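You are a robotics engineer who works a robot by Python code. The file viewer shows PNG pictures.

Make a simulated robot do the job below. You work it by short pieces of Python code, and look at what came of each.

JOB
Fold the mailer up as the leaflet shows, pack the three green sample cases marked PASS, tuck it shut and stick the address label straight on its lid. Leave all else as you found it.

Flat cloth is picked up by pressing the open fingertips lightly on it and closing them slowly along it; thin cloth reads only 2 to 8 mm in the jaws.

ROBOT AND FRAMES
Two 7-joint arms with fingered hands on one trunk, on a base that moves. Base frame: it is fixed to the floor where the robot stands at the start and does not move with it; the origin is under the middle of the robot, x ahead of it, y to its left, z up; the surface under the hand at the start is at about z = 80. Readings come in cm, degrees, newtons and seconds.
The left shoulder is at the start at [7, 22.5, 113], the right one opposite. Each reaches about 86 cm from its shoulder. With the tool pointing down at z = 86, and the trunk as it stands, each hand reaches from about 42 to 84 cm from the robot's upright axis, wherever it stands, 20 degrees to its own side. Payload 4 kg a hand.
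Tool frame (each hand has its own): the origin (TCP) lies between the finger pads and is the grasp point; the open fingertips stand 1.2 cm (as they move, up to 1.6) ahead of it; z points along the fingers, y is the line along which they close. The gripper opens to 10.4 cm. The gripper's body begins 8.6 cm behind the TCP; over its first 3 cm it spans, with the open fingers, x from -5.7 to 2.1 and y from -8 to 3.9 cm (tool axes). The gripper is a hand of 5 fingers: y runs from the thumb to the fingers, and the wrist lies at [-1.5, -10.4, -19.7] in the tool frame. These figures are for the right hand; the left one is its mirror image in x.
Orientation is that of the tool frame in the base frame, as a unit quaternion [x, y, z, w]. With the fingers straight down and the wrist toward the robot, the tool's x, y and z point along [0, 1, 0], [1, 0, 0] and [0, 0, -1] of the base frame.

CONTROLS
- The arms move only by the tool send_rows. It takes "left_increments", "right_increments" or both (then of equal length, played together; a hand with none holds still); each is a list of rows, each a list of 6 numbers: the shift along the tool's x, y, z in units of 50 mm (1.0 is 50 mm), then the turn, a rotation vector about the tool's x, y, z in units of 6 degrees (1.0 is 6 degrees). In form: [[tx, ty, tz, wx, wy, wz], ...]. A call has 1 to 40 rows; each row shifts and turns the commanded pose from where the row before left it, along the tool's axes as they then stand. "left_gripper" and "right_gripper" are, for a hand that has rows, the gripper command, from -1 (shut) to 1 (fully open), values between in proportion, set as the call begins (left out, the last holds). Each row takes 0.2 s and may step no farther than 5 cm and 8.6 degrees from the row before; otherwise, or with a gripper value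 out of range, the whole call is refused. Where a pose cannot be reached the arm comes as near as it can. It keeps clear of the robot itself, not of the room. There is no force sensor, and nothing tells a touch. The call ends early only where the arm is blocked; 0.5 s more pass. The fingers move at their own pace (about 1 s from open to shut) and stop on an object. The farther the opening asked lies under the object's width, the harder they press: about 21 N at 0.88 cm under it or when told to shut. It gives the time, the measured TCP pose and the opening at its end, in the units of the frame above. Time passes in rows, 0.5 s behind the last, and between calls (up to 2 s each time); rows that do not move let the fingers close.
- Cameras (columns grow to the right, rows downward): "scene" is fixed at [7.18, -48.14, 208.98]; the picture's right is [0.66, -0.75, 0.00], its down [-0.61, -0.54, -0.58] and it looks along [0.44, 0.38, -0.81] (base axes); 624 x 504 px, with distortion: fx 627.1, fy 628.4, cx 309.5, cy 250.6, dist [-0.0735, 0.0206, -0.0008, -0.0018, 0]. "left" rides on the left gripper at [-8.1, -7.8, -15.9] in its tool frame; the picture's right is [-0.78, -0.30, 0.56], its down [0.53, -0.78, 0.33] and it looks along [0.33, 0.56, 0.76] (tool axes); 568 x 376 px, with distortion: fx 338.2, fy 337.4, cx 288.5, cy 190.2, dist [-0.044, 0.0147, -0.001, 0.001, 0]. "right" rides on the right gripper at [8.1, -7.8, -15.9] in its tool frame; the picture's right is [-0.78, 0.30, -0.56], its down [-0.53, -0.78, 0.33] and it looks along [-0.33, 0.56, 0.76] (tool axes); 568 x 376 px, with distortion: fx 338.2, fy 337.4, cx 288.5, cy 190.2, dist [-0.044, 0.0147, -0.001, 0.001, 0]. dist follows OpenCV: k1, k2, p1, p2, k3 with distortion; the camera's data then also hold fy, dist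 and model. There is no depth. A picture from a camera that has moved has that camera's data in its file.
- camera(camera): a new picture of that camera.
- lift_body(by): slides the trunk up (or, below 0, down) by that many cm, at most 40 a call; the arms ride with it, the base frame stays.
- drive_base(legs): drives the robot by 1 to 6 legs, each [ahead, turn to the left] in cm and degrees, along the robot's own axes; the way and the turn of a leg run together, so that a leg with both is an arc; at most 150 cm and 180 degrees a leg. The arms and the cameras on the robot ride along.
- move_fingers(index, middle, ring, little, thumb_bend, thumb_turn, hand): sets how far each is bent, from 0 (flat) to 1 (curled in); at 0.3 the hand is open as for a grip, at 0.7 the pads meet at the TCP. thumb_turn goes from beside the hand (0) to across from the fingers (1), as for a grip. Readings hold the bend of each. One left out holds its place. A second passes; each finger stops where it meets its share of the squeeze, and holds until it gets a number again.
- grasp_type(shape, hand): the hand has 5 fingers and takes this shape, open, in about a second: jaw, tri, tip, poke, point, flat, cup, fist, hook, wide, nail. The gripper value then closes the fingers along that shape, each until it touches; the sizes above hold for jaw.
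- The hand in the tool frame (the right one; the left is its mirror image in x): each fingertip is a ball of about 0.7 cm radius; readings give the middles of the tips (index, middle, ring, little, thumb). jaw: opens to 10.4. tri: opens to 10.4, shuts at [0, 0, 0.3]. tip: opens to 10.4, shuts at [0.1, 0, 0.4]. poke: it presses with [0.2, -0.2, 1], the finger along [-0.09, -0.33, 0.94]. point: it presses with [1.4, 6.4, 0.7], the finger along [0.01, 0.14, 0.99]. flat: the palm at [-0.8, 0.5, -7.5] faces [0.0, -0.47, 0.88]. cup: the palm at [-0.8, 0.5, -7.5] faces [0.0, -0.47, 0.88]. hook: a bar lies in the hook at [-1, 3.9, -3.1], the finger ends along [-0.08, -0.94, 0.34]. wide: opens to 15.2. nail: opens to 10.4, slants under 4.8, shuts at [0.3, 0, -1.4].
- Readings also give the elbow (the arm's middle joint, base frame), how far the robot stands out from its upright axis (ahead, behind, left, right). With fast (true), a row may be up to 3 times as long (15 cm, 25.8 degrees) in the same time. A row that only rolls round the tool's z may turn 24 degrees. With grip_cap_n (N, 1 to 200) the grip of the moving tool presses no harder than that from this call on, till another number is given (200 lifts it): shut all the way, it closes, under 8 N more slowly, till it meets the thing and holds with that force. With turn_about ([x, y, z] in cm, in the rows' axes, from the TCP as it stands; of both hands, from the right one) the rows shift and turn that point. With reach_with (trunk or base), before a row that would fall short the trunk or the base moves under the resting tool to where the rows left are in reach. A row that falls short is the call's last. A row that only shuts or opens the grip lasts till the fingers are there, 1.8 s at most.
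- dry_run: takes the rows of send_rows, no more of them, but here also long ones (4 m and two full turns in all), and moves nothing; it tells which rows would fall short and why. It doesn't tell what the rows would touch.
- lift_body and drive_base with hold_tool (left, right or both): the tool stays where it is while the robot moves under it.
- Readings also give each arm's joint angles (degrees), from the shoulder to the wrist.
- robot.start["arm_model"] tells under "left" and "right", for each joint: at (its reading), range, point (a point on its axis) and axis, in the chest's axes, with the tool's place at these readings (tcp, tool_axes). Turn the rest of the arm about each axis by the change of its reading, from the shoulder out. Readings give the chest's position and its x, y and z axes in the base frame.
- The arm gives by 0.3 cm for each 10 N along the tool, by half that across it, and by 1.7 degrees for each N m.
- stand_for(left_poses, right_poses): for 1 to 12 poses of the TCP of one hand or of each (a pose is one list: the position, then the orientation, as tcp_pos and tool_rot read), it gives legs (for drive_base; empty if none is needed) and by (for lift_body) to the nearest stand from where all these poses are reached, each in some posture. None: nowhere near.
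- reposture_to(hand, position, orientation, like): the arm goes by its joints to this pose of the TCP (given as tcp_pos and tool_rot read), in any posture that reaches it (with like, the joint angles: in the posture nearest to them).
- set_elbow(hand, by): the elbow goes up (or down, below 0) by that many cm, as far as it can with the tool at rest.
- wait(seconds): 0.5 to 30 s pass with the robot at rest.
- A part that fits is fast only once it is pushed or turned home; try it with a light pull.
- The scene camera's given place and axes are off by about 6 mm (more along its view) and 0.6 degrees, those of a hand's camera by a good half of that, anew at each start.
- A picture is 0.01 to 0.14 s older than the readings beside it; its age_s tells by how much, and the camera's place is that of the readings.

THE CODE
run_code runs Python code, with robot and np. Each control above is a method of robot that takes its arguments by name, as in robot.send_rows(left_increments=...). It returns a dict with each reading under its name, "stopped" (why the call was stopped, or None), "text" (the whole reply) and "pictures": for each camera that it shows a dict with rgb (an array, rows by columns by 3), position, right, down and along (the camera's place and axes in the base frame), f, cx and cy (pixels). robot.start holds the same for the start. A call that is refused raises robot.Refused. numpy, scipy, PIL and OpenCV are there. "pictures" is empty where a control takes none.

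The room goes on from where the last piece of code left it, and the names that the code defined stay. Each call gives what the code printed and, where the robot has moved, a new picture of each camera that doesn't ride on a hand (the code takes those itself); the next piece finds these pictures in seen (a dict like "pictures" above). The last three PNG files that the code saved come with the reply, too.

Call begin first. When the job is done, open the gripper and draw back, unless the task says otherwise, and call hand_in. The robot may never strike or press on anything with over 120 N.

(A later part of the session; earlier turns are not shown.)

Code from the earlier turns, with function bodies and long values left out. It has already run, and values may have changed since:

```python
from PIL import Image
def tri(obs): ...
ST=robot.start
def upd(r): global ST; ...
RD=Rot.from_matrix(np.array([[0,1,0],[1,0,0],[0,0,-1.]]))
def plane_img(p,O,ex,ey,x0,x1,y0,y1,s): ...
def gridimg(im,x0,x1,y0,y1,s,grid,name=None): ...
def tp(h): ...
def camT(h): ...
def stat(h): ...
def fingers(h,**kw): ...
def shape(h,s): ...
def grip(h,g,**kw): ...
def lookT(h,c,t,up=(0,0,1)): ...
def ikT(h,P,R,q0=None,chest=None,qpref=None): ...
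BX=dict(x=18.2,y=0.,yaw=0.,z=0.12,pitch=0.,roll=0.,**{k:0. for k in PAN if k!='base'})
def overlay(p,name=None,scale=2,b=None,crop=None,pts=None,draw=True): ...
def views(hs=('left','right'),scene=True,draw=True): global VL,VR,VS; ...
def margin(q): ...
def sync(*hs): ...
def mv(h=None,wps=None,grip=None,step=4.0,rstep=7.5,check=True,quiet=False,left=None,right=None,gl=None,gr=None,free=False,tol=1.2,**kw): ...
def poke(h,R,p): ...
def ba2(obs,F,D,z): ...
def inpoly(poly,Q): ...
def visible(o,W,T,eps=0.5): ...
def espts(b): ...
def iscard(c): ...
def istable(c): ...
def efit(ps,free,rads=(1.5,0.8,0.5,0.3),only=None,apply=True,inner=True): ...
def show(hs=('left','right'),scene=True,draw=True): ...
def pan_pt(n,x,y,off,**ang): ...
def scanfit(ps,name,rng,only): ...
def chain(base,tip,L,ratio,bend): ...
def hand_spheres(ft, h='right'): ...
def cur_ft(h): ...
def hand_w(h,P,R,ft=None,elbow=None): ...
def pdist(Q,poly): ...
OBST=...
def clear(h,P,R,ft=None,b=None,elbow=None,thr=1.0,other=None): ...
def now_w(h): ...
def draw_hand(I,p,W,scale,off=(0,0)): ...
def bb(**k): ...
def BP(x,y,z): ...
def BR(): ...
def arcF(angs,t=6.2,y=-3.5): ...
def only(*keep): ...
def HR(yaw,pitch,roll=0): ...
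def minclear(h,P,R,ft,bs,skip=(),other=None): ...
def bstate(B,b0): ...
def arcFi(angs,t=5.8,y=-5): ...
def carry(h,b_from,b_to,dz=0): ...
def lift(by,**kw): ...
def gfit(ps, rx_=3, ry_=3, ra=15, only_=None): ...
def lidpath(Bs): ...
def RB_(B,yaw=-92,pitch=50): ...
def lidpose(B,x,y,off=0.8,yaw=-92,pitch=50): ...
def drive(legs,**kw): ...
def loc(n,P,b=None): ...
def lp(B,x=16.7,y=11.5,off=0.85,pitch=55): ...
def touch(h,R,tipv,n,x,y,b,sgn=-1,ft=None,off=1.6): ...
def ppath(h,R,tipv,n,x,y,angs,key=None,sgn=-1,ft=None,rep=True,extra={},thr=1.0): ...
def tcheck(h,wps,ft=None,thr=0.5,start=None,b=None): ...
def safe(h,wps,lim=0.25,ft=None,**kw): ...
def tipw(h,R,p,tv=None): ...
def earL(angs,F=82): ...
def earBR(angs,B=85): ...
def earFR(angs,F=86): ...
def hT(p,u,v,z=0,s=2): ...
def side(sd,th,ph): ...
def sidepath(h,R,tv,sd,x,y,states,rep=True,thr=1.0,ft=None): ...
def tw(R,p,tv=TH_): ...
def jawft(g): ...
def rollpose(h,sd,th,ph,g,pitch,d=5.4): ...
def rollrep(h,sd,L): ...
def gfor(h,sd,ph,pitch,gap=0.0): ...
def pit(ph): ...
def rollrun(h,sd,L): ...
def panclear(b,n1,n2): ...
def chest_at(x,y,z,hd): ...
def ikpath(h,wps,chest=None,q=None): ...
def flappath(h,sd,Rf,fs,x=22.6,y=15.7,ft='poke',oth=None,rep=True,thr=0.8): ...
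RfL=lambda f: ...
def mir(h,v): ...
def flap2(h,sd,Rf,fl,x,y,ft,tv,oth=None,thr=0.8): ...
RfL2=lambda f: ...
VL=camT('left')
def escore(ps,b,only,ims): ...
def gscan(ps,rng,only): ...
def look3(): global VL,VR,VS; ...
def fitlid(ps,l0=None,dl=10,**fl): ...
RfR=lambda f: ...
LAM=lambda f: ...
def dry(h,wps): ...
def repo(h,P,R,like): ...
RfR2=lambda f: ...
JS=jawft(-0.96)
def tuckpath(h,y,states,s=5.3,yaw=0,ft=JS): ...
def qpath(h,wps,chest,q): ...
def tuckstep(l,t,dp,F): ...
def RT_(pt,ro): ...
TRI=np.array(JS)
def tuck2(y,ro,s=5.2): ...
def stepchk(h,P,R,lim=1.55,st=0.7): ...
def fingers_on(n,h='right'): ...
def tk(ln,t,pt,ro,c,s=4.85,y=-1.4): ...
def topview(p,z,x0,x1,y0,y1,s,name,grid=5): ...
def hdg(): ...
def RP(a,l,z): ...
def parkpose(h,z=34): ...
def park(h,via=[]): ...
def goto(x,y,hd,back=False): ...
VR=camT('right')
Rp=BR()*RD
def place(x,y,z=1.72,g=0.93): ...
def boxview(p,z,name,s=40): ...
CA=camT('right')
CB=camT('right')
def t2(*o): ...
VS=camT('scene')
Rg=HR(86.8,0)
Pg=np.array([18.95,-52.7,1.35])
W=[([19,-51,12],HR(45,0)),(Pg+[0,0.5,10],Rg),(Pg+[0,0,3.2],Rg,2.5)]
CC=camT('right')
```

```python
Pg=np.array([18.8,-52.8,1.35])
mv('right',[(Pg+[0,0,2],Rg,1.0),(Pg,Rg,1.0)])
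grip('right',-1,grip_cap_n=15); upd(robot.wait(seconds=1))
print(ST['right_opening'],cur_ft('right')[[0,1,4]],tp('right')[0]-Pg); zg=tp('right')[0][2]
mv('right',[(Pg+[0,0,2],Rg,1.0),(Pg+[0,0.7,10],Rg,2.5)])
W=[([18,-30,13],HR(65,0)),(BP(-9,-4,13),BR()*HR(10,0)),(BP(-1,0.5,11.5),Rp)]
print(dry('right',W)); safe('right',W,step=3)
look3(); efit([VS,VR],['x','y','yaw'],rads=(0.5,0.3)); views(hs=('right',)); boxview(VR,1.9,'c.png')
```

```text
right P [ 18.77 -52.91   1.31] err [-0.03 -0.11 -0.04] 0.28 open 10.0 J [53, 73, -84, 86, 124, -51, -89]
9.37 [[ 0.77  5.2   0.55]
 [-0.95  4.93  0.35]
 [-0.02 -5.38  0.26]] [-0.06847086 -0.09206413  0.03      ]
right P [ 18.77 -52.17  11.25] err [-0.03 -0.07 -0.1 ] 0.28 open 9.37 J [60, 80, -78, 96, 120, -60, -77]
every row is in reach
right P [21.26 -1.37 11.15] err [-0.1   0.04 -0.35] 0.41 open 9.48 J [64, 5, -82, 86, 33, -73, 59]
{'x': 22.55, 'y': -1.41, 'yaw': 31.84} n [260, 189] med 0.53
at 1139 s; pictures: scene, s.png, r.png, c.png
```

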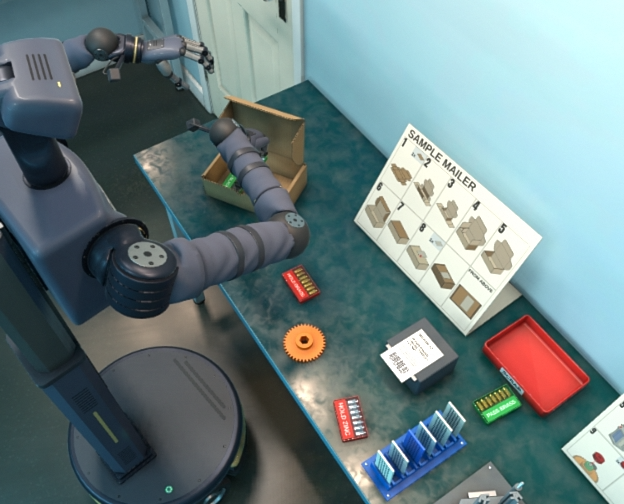

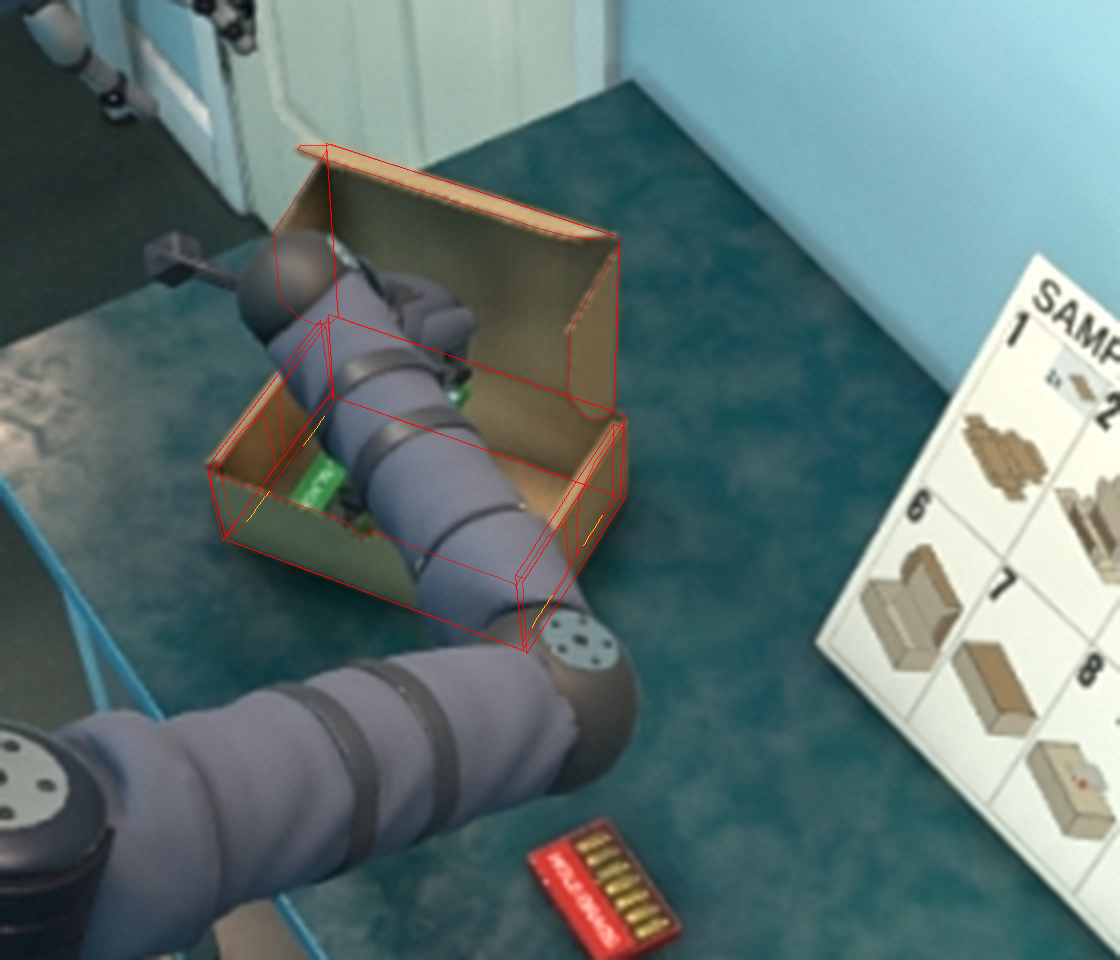

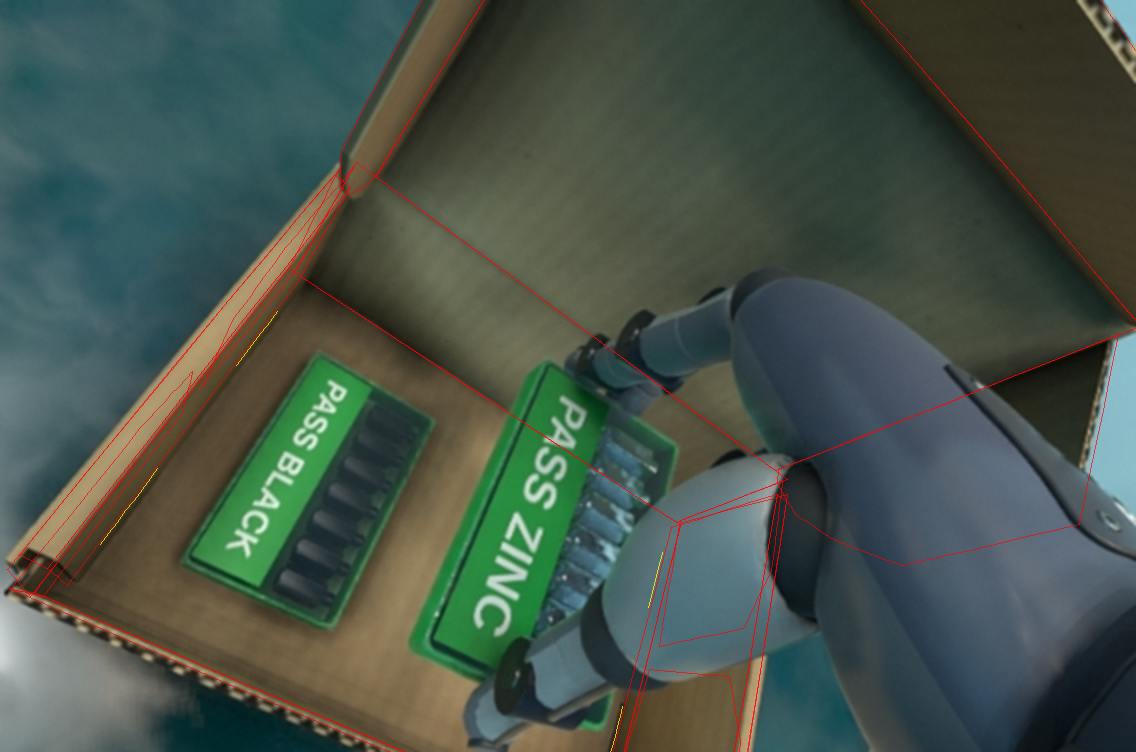

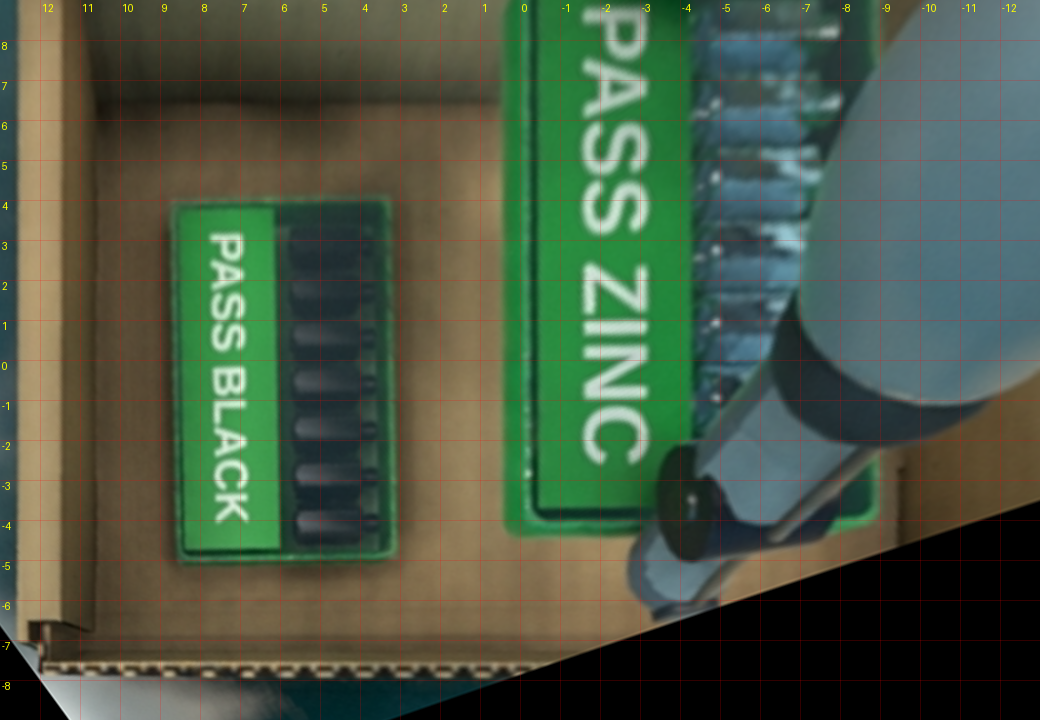

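```python
Rp=BR()*RD
place(-0.2,0.1,z=zg+0.12)
look3(); boxview(VR,1.9,'c.png'); only('c.png') if False else None
```

```text
right P [22.28 -1.43  3.24] err [-0.05  0.   -0.26] 0.31 open 9.45 J [58, 3, -85, 76, 27, -63, 59]
right P [22.33 -1.62  1.82] err [ 0.   -0.19  0.32] 0.33 open 9.42 J [57, 3, -86, 74, 26, -61, 59]
[[ 0.76  4.51  0.67]
 [-0.86  5.16  0.5 ]
 [ 0.03 -5.78  0.11]]
right P [21.81 -1.95 12.1 ] err [ 0.08 -0.15  0.1 ] 0.33 open 9.08 J [65, 6, -81, 87, 34, -74, 59]
at 1152 s; pictures: scene, c.png
```

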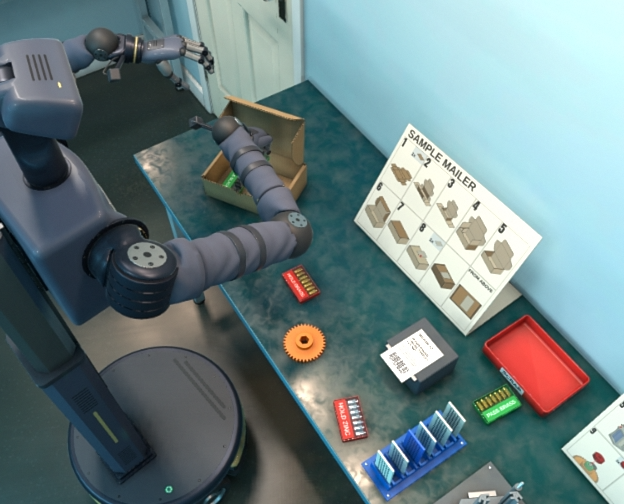

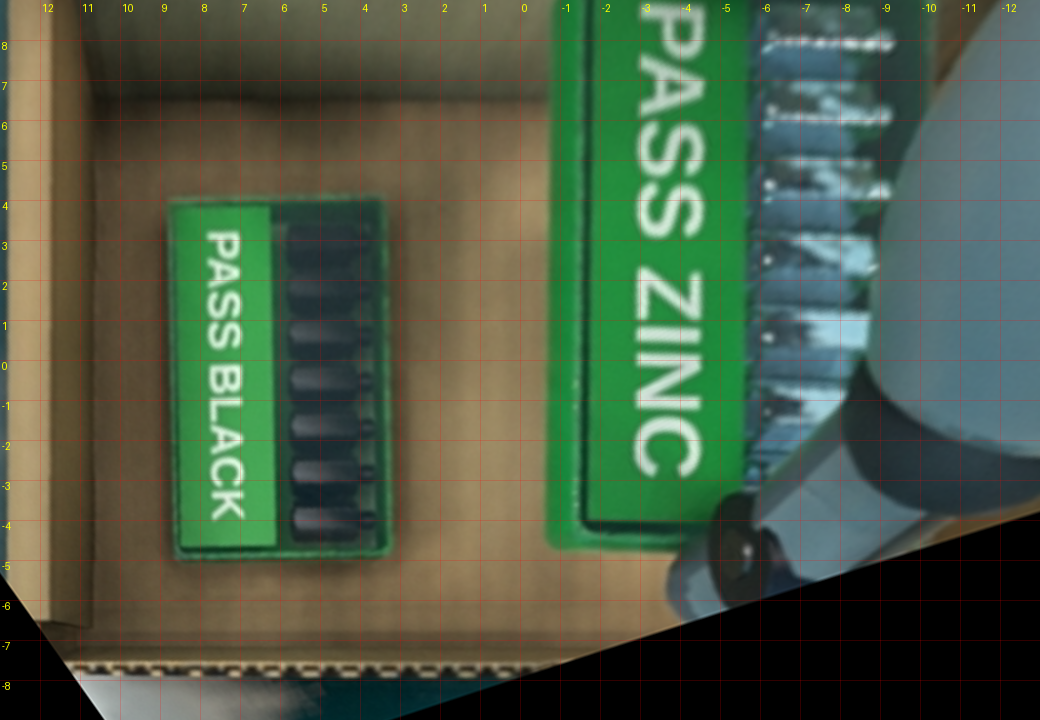

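```python
print(cur_ft('right')[[0,1,4]],ST['right_opening'],ST['right_bend'] if 'right_bend' in ST else '')
mv('right',[(BP(-0.3,0.1,9),Rp,2.5),(BP(-0.1,0.1,3.5),Rp,2),(BP(-0.1,0.1,zg+0.15),Rp,0.6)])
print(cur_ft('right')[[0,1,4]],ST['right_opening'])
grip('right',1,grip_cap_n=200); upd(robot.wait(seconds=1.5)); print(cur_ft('right')[[0,1,4]],ST['right_opening']); stat('right')
VR=camT('right'); overlay(VR,'r.png',2,draw=False); boxview(VR,1.9,'c.png')
```

```text
[[ 0.76  4.51  0.67]
 [-0.86  5.16  0.5 ]
 [ 0.03 -5.78  0.11]] 9.08 [0.39, 0.35, 1.0, 1.0, 0.36, 0.98]
right P [22.38 -1.27  1.66] err [-0.03  0.1   0.13] 0.33 open 9.07 J [57, 2, -86, 74, 26, -61, 60]
[[ 0.76  4.51  0.67]
 [-0.86  5.16  0.5 ]
 [ 0.07 -5.8   0.01]] 9.07
[[ 0.76  4.51  0.67]
 [-0.86  5.43  0.45]
 [ 0.06 -5.79  0.14]] 9.17
right P [22.43 -1.29  1.65] open 9.17 bend [0.39, 0.34, 1.0, 1.0, 0.36, 0.98] J [57, 2, -86, 74, 26, -61, 59]
at 1164 s; pictures: scene, r.png, c.png
```

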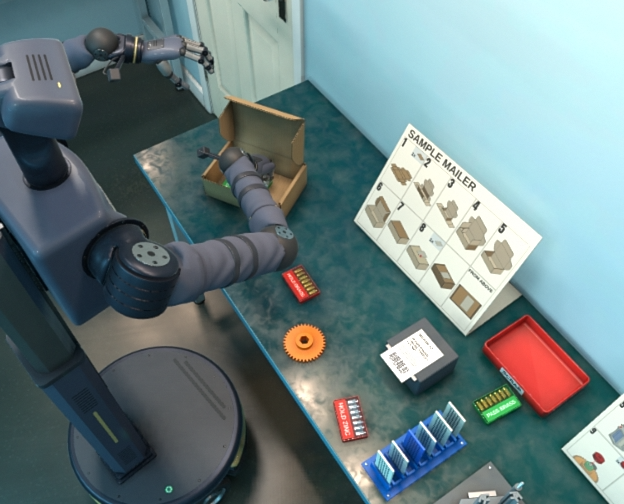

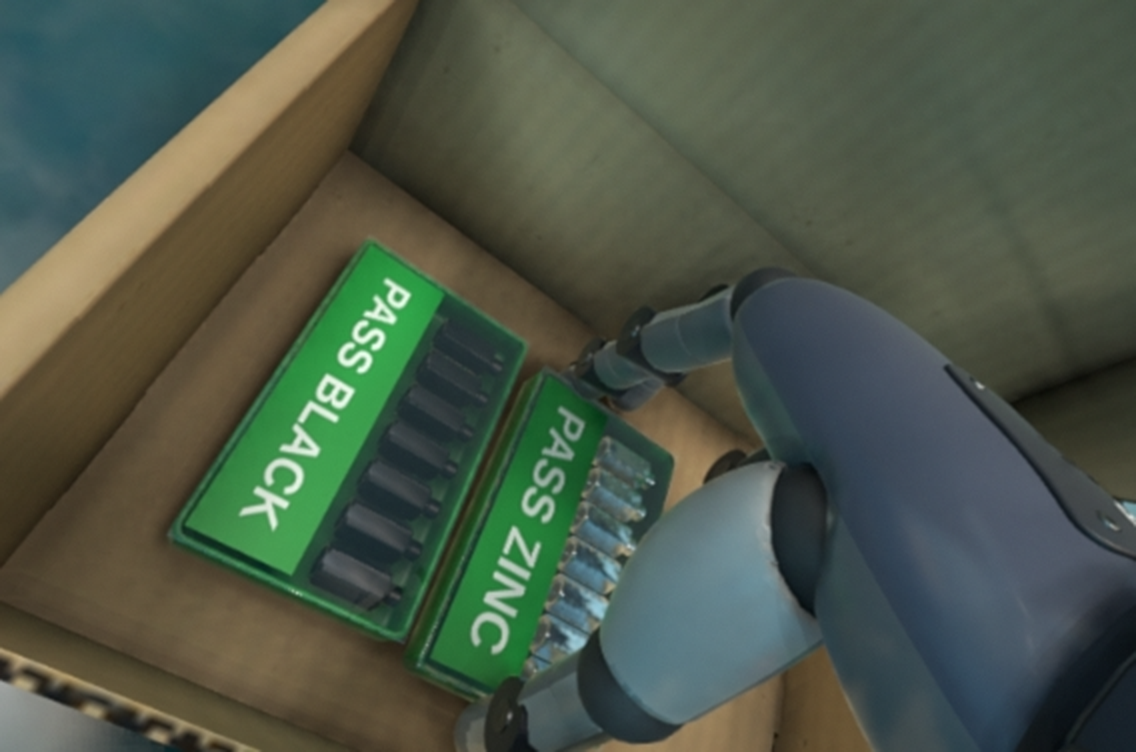

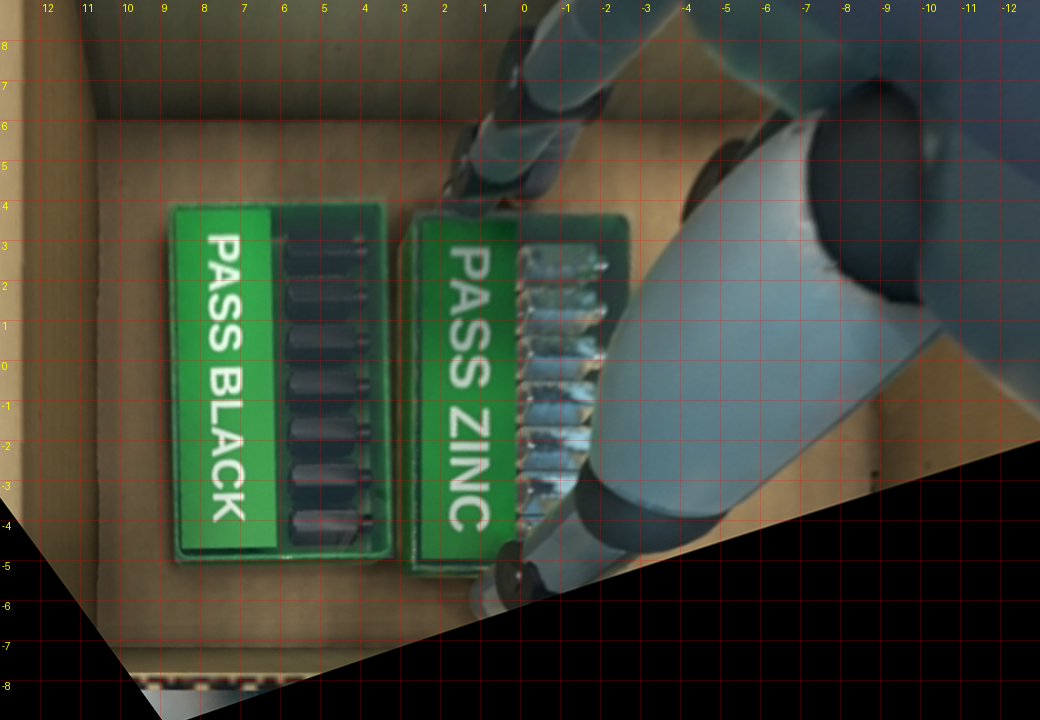

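```python
fingers('right',index=0.3,middle=0.3,thumb_bend=0.29); upd(robot.wait(seconds=1)); print(cur_ft('right')[[0,1,4]],ST['right_opening']); stat('right')
VR=camT('right'); overlay(VR,'r.png',2,draw=False)
```

```text
[[ 0.83  5.01  0.53]
 [-1.09  5.89  0.47]
 [-0.41 -6.31 -0.11]] 9.9
right P [22.36 -1.43  1.5 ] open 9.9 bend [0.35, 0.3, 1.0, 1.0, 0.34, 1.0] J [57, 2, -86, 74, 26, -61, 59]
at 1169 s; pictures: scene, r.png
```

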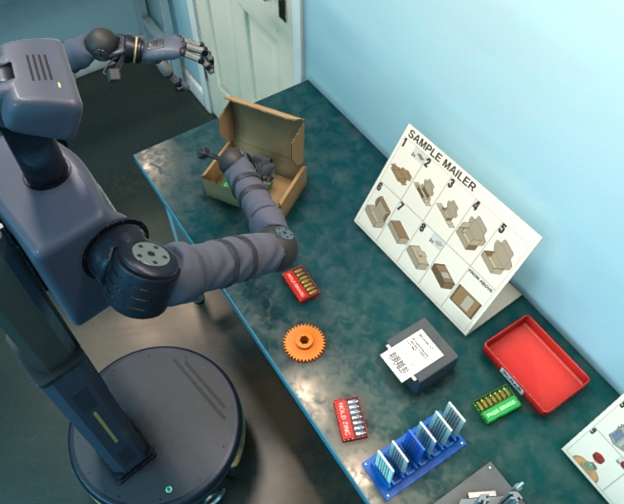

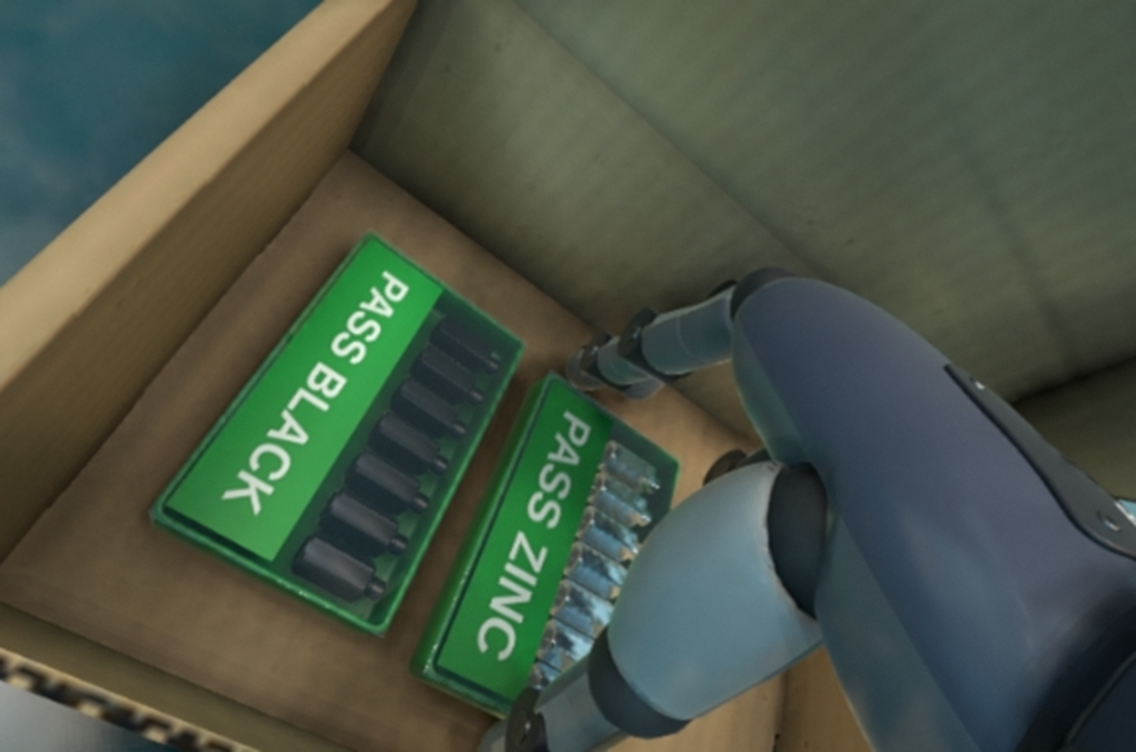

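```python
mv('right',[(BP(-0.1,0.1,2.2),Rp,0.4)],free=True); upd(robot.wait(seconds=0.7)); print(cur_ft('right')[[0,1,4]])
mv('right',[(BP(-0.1,0.1,4.0),Rp,0.6)],free=True); print(cur_ft('right')[[0,1,4]])
VR=camT('right'); overlay(VR,'r.png',2,draw=False); boxview(VR,1.9,'c.png')
```

```text
right P [22.39 -1.37  2.23] err [-0.03  0.01  0.03] 0.32 open 10.03 J [57, 3, -86, 75, 26, -62, 59]
[[ 0.6   5.41  0.4 ]
 [-1.09  5.89  0.47]
 [-0.82 -6.02  0.  ]]
right P [22.56 -1.41  4.27] err [ 0.14 -0.04  0.27] 0.37 open 10.02 J [59, 3, -85, 77, 28, -64, 58]
[[ 0.6   5.41  0.4 ]
 [-1.09  5.89  0.47]
 [-0.82 -6.02  0.  ]]
at 1172 s; pictures: scene, r.png, c.png
```

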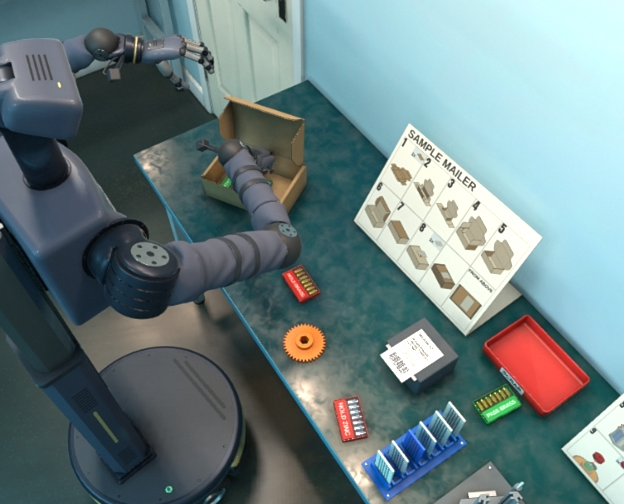

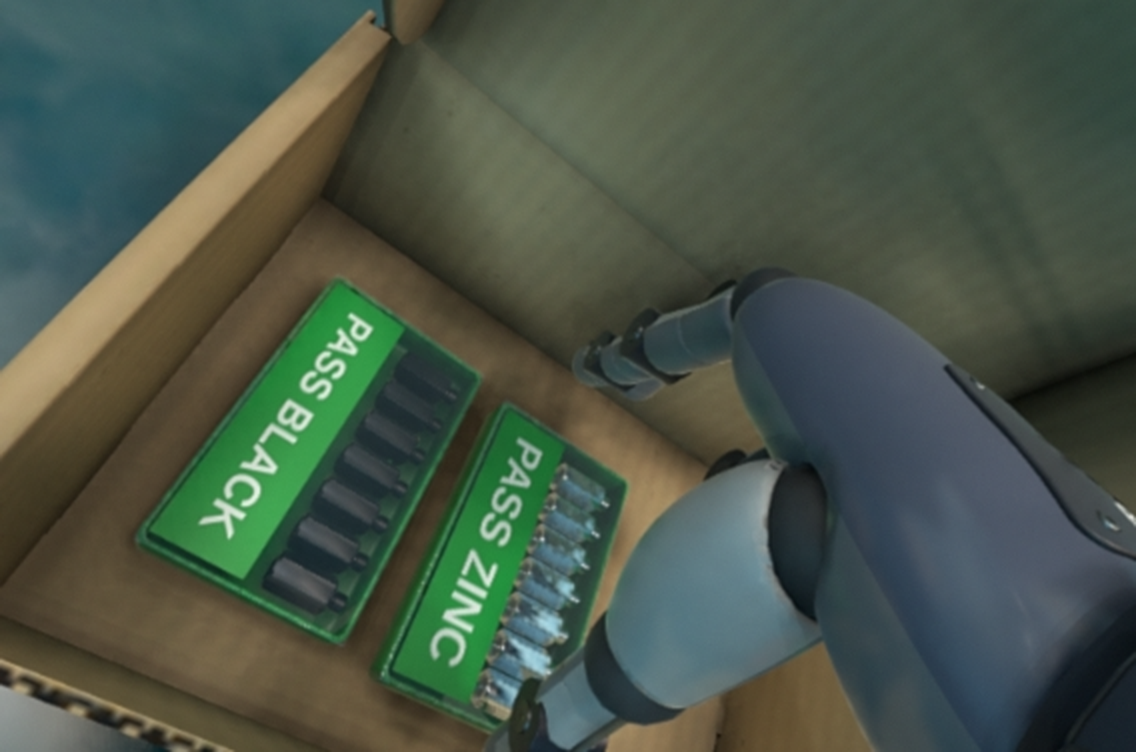

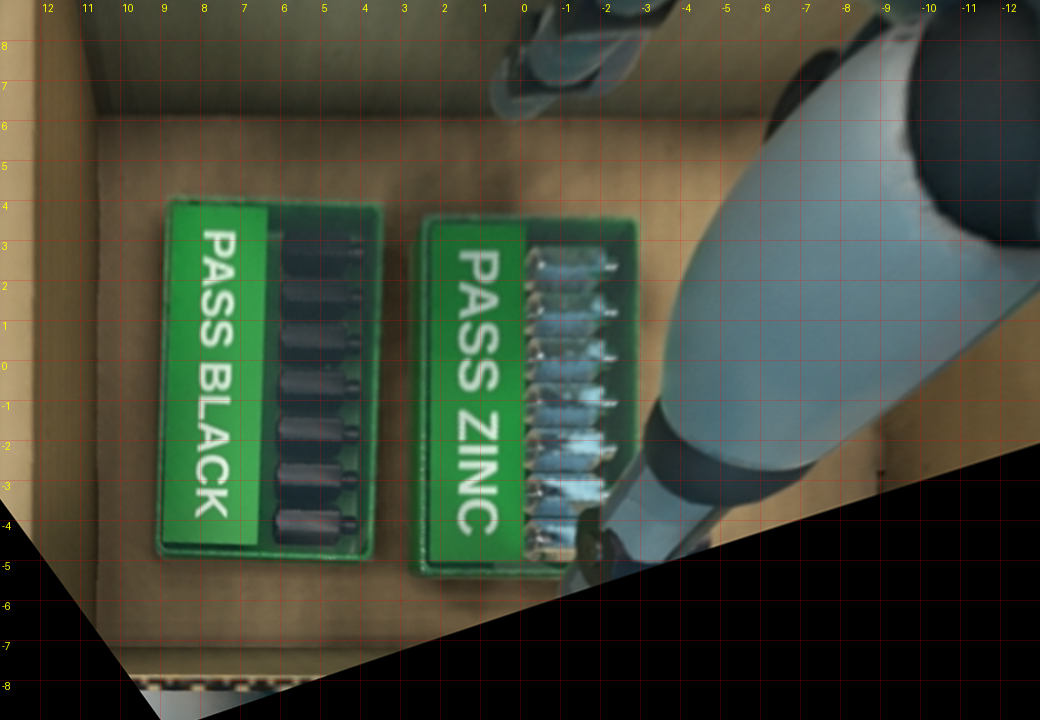

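```python
mv('right',[(BP(-0.8,0.1,12),Rp)],free=True)
shape('right','tri')
park('right',[(BP(-8,-2,15),BR()*HR(5,0))])
goto(-30,-60,0)
P,R=lookT('right',np.array([12,-70,42.]),np.array([25,-88,3.]))
print(P,ikpath('right',[(P,R)]),dry('right',[(P,R)]))
look3(); overlay(VR,'r.png',2,draw=False); overlay(VL,'l.png',2,draw=False)
```

```text
right P [21.92 -1.86 12.04] err [ 0.1  -0.11  0.04] 0.37 open 10.03 J [65, 5, -81, 86, 33, -73, 58]
right P [ 23.16 -37.73  34.02] err [-0.03 -0.04  0.02] 0.72 open 9.9 J [70, 88, -70, 130, 70, -20, 21]
right P [ 23.11 -37.74  34.02] open 9.93 bend [0.3, 0.3, 0.95, 0.96, 0.15, 0.97] J [10, 70, 1, 130, 74, -39, 7]
[[0.0, -99.0], [38.1, 0.0], [0.0, 90.1]]
chest [-30.9 -60.2  44.2] -1.1
[ 15.96039206 -75.24401159  23.45951626] (4.9, [13, -17, -21, 134, -47, -110, 71], [13, -17, -21, 134, -47, -110, 71]) right hand would fall short: row 7, 8, 9 (row 7: joint 4 at its end (1 is at the shoulder); short by 1.1 cm and 7.0 degrees; another posture of the arm reaches the last pose; with reach_with the robot looks for a place from which the rows are in reach)
at 1189 s; pictures: scene, r.png, l.png
```

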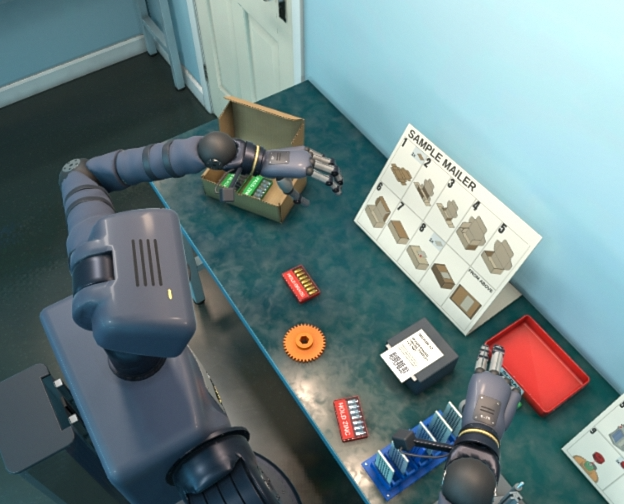

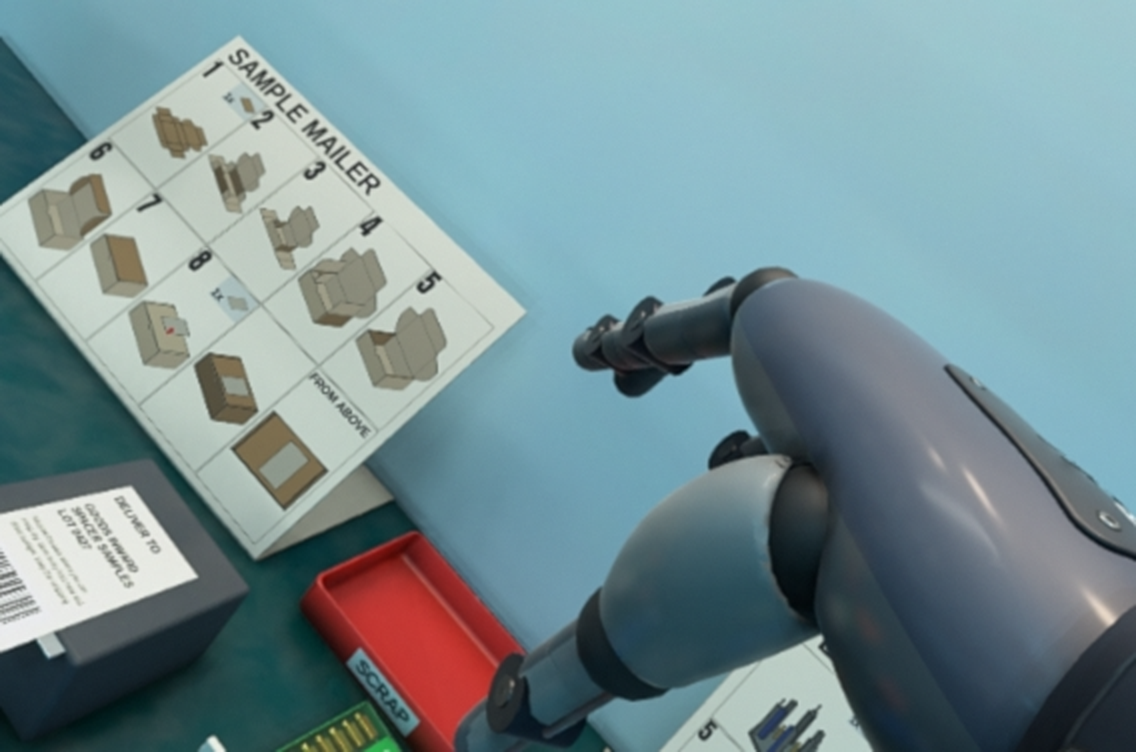

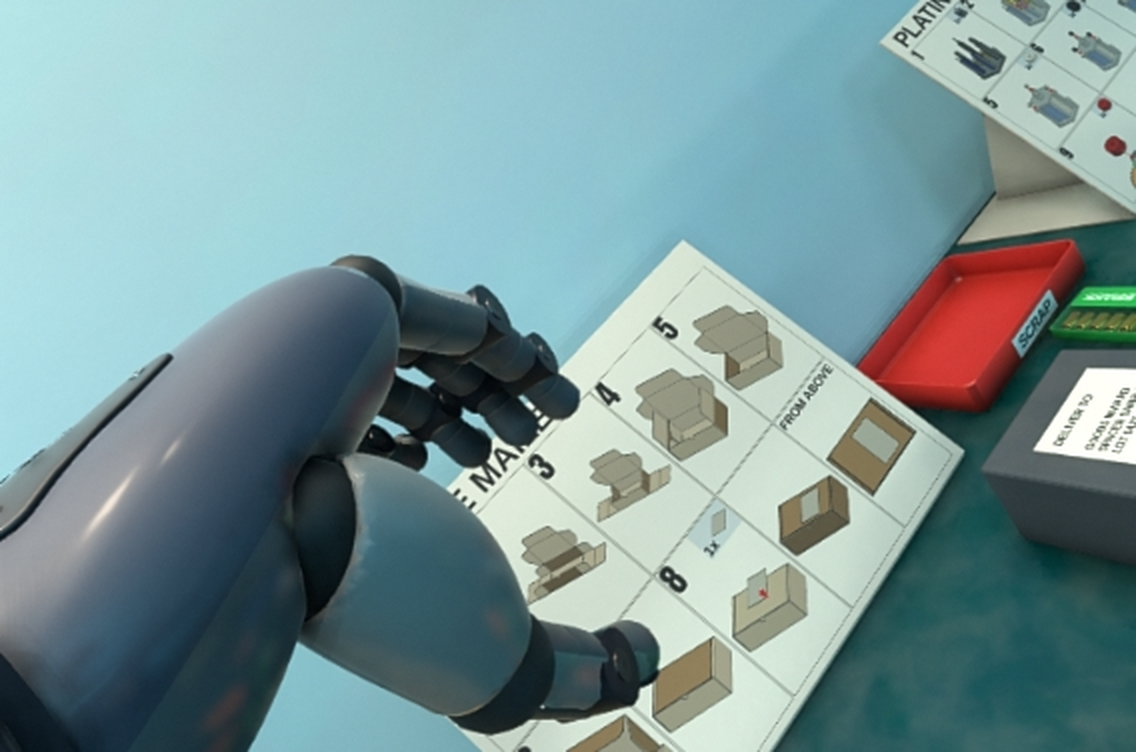

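```python
print(BX)
print(OBST)
stat('right'); stat('left')
```

```text
{'x': 22.552279465347883, 'y': -1.4099964105511247, 'yaw': 31.835377751943117, 'z': 0.1, 'pitch': 0, 'roll': 0.0, 'F': 86.19583963759773, 'B': 84.00880502144913, 'lid': 1.0, 'tuck': 58, 'eFL': 90, 'eBL': 90, 'oL': 90, 'sL': 90.0, 'iL': 90.0, 'fL': 87, 'eFR': 90, 'eBR': 90, 'oR': 90, 'sR': 90.0, 'iR': 90.0, 'fR': 93}
{'table': ([-0.35, -150, -3.2], [62, 30.1, 0]), 'wall': ([59, -200, -80], [80, 200, 100]), 'leaflet': ([38, -68, 0], [60, -24.5, 28]), 'redcase': ([13, -39.8, 0], [19, -29.7, 2.2]), 'disp': ([21.3, -72.5, 0], [33, -60.2, 8.2]), 'gear': ([3, -53.5, 0], [12.9, -43.6, 3.2]), 'red2': ([2, -74.5, 0], [10.6, -63.7, 2.2]), 'rack': ([2.5, -87.2, 0], [24.5, -77, 12.5]), 'tray': ([40.3, -92, 0], [56, -71, 5.5]), 'leaf2': ([38, -140, 0], [60, -97, 28]), 'tool': ([0, -125, 0], [26, -92, 22]), 'label': ([17.6, -70, 7], [22, -61.7, 8.6])}
right P [ 18.68 -84.92  33.88] open 9.93 bend [0.3, 0.3, 0.95, 0.96, 0.15, 0.97] J [10, 70, 0, 130, 74, -39, 7]
left P [ 19.65 -37.08  33.95] open 6.29 bend [0.46, 0.46, 0.46, 0.46, 0.46, 0.99] J [9, 71, 1, 129, 75, -38, 6]
at 1189 s; pictures: none, as the robot has not moved
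```

```python
print(RD.as_matrix().round(2), RP, TRI, JS)
```

```text
[[ 0.  1.  0.]
 [ 1.  0.  0.]
 [ 0.  0. -1.]] <function RP at 0x7f302194ef20> [[ 0.6    0.854  0.35 ]
 [-1.1    0.854  0.38 ]
 [-2.58  -0.69  -5.63 ]
 [-3.74  -0.87  -6.12 ]
 [ 0.    -0.854  0.3  ]] [[ 0.6    0.854  0.35 ]
 [-1.1    0.854  0.38 ]
 [-2.75   0.854  0.   ]
 [-4.28   0.854 -1.2  ]
 [ 0.    -0.854  0.3  ]]
at 1189 s; pictures: none, as the robot has not moved
```

```python
look3()
Image.fromarray(VS['rgb']).resize((1248,1008),Image.LANCZOS).save('s.png')
Image.fromarray(VR['rgb']).resize((1136,752),Image.LANCZOS).save('r.png')
Image.fromarray(VL['rgb']).resize((1136,752),Image.LANCZOS).save('l.png')
print(VR.keys())
```

```text
dict_keys(['position', 'right', 'down', 'along', 'f', 'cx', 'cy', 'fy', 'dist', 'model', 'age_s', 'rgb', 'h', 'raw'])
at 1189 s; pictures: s.png, r.png, l.png
```

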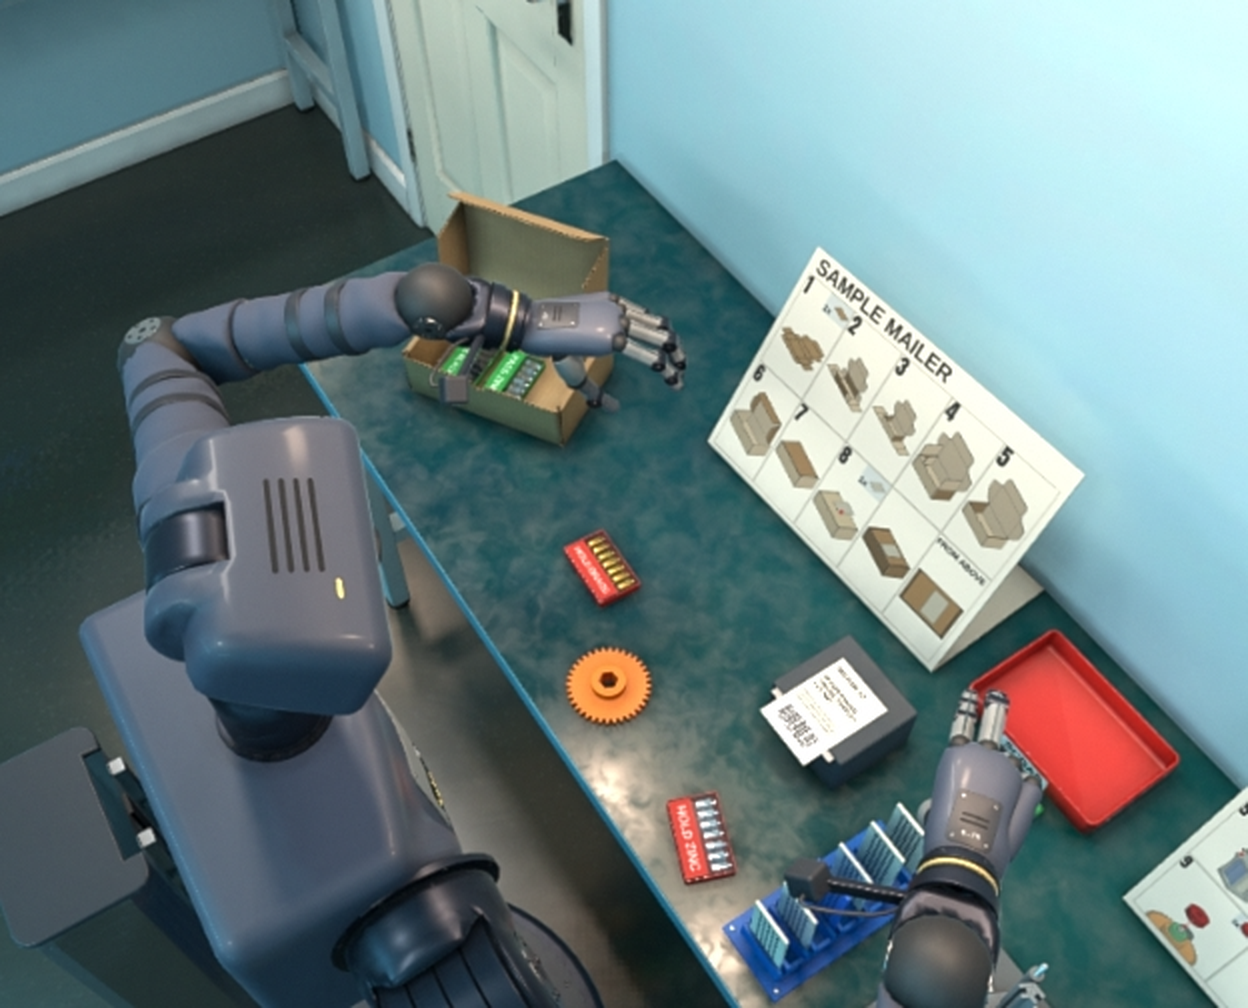

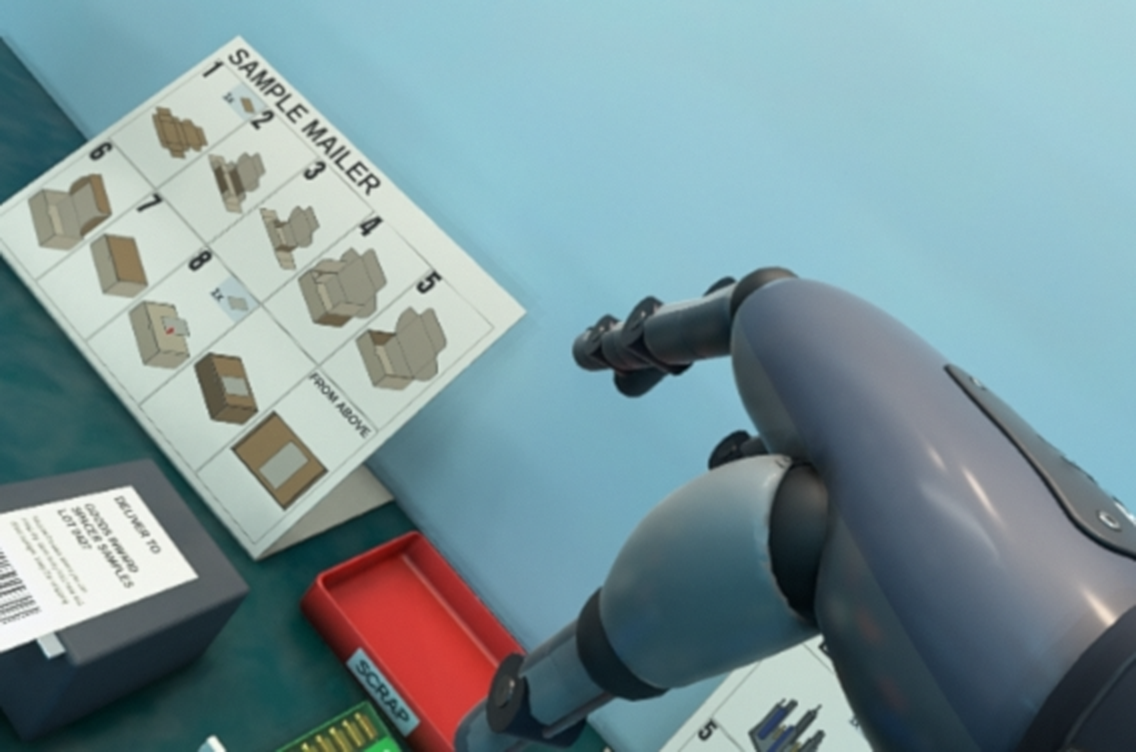

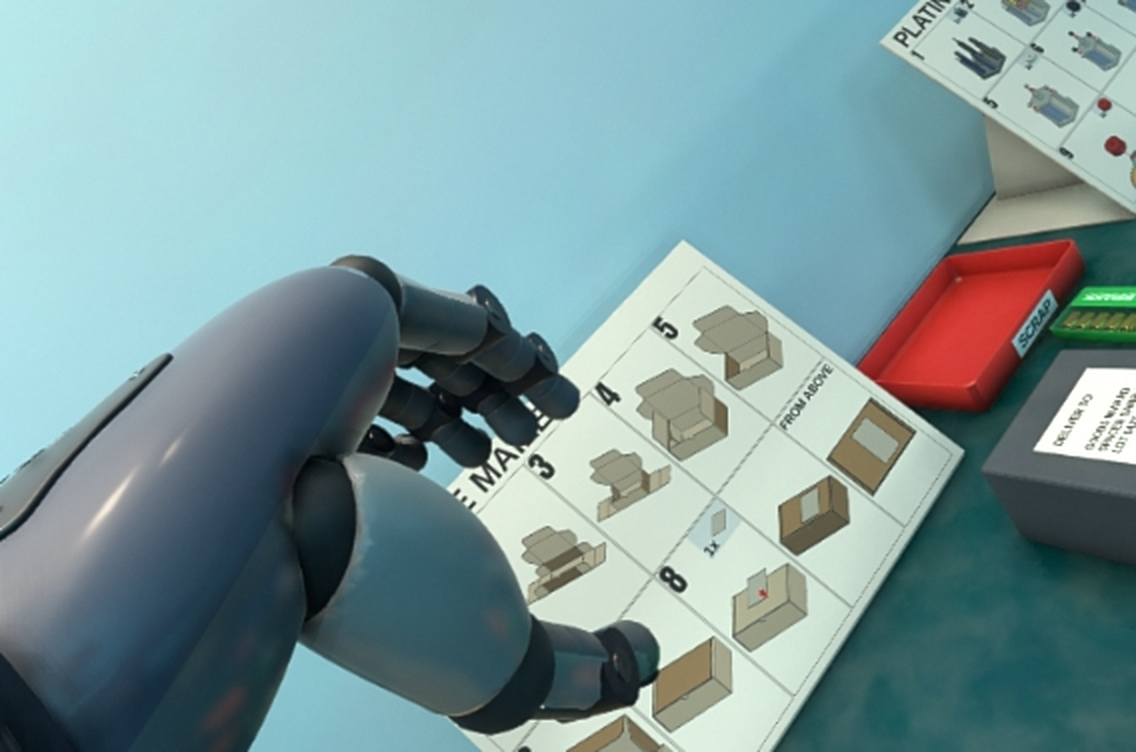

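```python
def trift(g):
    f=TRI.copy(); y=0.75+2.6*(g+1); f[0,1]=y; f[1,1]=y; f[4,1]=-y; return f
for h,yaw in [('right',83),('right',-97),('left',-97),('left',83)]:
  for pit in [0,15]:
    R=HR(yaw,pit); P=np.array([34.7,-83.8,1.6])
    q,e1,e2=ikT(h,P,R)
    print(h,yaw,pit,np.round(q).astype(int),round(e1,2),round(e2,2),margin(q),clear(h,P,R,trift(0.5),thr=3))
print(robot.start['arm_model']['right'])
```

```text
right 83 0 [  66   11  -37    7   78  -76 -102] 0.19 0.58 5.154097105256773 {'cam/tool': -1.79, 'wrist/leaf2': -0.61, 'midT/table': 0.52, 'idxT/table': 0.55, 'thbT/table': 0.58, 'lit/tray': 0.85, 'litT/tray': 1.54, 'mid/table': 1.83, 'rng/tray': 1.84, 'idx/table': 2.0, 'rngT/tray': 2.45, 'thb/table': 2.69, 'mid/tray': 2.96}
right 83 15 [  64   14  -31    5   88  -81 -111] 1.64 1.41 3.0828467909933774 {'cam/tool': -2.5, 'wrist/leaf2': -1.04, 'thbT/table': -0.61, 'flange/leaf2': 0.62, 'lit/tray': 1.18, 'thb/table': 1.41, 'litT/tray': 1.6, 'midT/table': 1.74, 'idxT/table': 1.77, 'rng/tray': 1.99, 'rngT/tray': 2.57}
right -97 0 [ 60  -7 -18  19 -22 -91 112] 0.0 0.0 16.1094591647971 {'midT/table': 0.52, 'idxT/table': 0.55, 'thbT/table': 0.58, 'wrist/leaflet': 1.66, 'mid/table': 1.83, 'idx/table': 2.0, 'thb/table': 2.69}
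right -97 15 [ 57 -12 -12  18 -43 -96 115] 1.93 1.86 11.32188014880132 {'wrist/leaflet': -1.7, 'thbT/table': -0.61, 'thb/table': 1.41, 'midT/table': 1.74, 'cam/leaflet': 1.74, 'idxT/table': 1.77, 'flange/disp': 2.55, 'flange/leaflet': 2.96}
left -97 0 [ 61 -16 -64  18  82 -54 -72] 11.46 7.96 6.761410307485324 {'midT/table': 0.52, 'idxT/table': 0.55, 'thbT/table': 0.58, 'wrist/leaflet': 0.99, 'lit/tray': 1.28, 'litT/tray': 1.45, 'mid/table': 1.83, 'idx/table': 2.0, 'rng/tray': 2.3, 'rngT/tray': 2.32, 'thb/table': 2.69}
left -97 15 [ 57 -17 -53  18  90 -53 -86] 9.14 6.11 6.369821047606482 {'wrist/leaflet': -3.75, 'thbT/table': -0.61, 'lit/tray': 1.2, 'litT/tray': 1.22, 'thb/table': 1.41, 'midT/table': 1.74, 'idxT/table': 1.77, 'rngT/tray': 2.17, 'rng/tray': 2.18, 'flange/leaflet': 2.31}
left 83 0 [ 65 -22 -31   3 -16 -94 136] 33.31 20.72 1.0 {'midT/table': 0.52, 'idxT/table': 0.55, 'thbT/table': 0.58, 'cam/leaf2': 1.12, 'wrist/tool': 1.24, 'mid/table': 1.83, 'idx/table': 2.0, 'wrist/leaf2': 2.09, 'thb/table': 2.69}
left 83 15 [  54  -21  -27   18  -34 -111  132] 36.16 20.48 2.1059260045273334 {'cam/leaf2': -2.5, 'thbT/table': -0.61, 'wrist/tool': 0.67, 'thb/table': 1.41, 'midT/table': 1.74, 'idxT/table': 1.77, 'wrist/leaf2': 1.93, 'flange/tool': 2.37}
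{'at': [33.71, 103.06, -12.76, 110.59, 97.06, -70.55, 18.3], 'range': [[-66.0, 170.0], [-23.0, 147.0], [-147.0, 147.0], [2.0, 144.0], [-164.0, 164.0], [-115.0, 115.0], [-172.0, 172.0]], 'point': [[6.98, -15.48, 0.01], [6.98, -22.48, 0.01], [5.74, -32.13, 1.87], [4.71, -54.73, 6.94], [14.21, -53.65, 10.26], [33.5, -47.42, 16.01], [36.81, -47.42, 11.62]], 'axis': [[0.0, -1.0, 0.0002], [-0.8318, -0.0001, -0.5551], [-0.1254, -0.9741, 0.1881], [-0.3436, 0.2205, 0.9129], [0.9154, 0.2958, 0.2731], [0.2505, -0.9495, 0.1889], [0.602, 0.0, -0.7985]], 'slides': [False, False, False, False, False, False, False], 'tcp': [43.95, -45.92, -3.71], 'tool_axes': [[0.0002, 1.0, 0.0002], [1.0, -0.0002, 0.0002], [0.0002, 0.0002, -1.0]]}
at 1189 s; pictures: none, as the robot has not moved
```

```python
sync()
Rg=HR(-97,0)
w=[([20,-84,30],HR(-30,10)),([22,-84,28],Rg),([33,-84,18],Rg),([34.7,-83.8,12],Rg)]
print(tcheck('right',w,thr=4)); print(dry('right',w)); print(dry('right',w+[([34.7,-83.8,1.6],Rg)]))
print(ikpath('right',w))
```

```text
{'mid/tool': (1.38, 2, 0.6), 'midT/tool': (1.4, 2, 0.6), 'idxT/tool': (2.0, 2, 0.4), 'wrist/leaflet': (2.66, 3, 1.0), 'idx/tool': (2.72, 2, 0.5)}
every row is in reach
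every row is in reach
(11.4, [106, 51, -101, 127, 53, -97, 103], [81, 11, -97, 44, 61, -101, 130])
at 1189 s; pictures: scene
```

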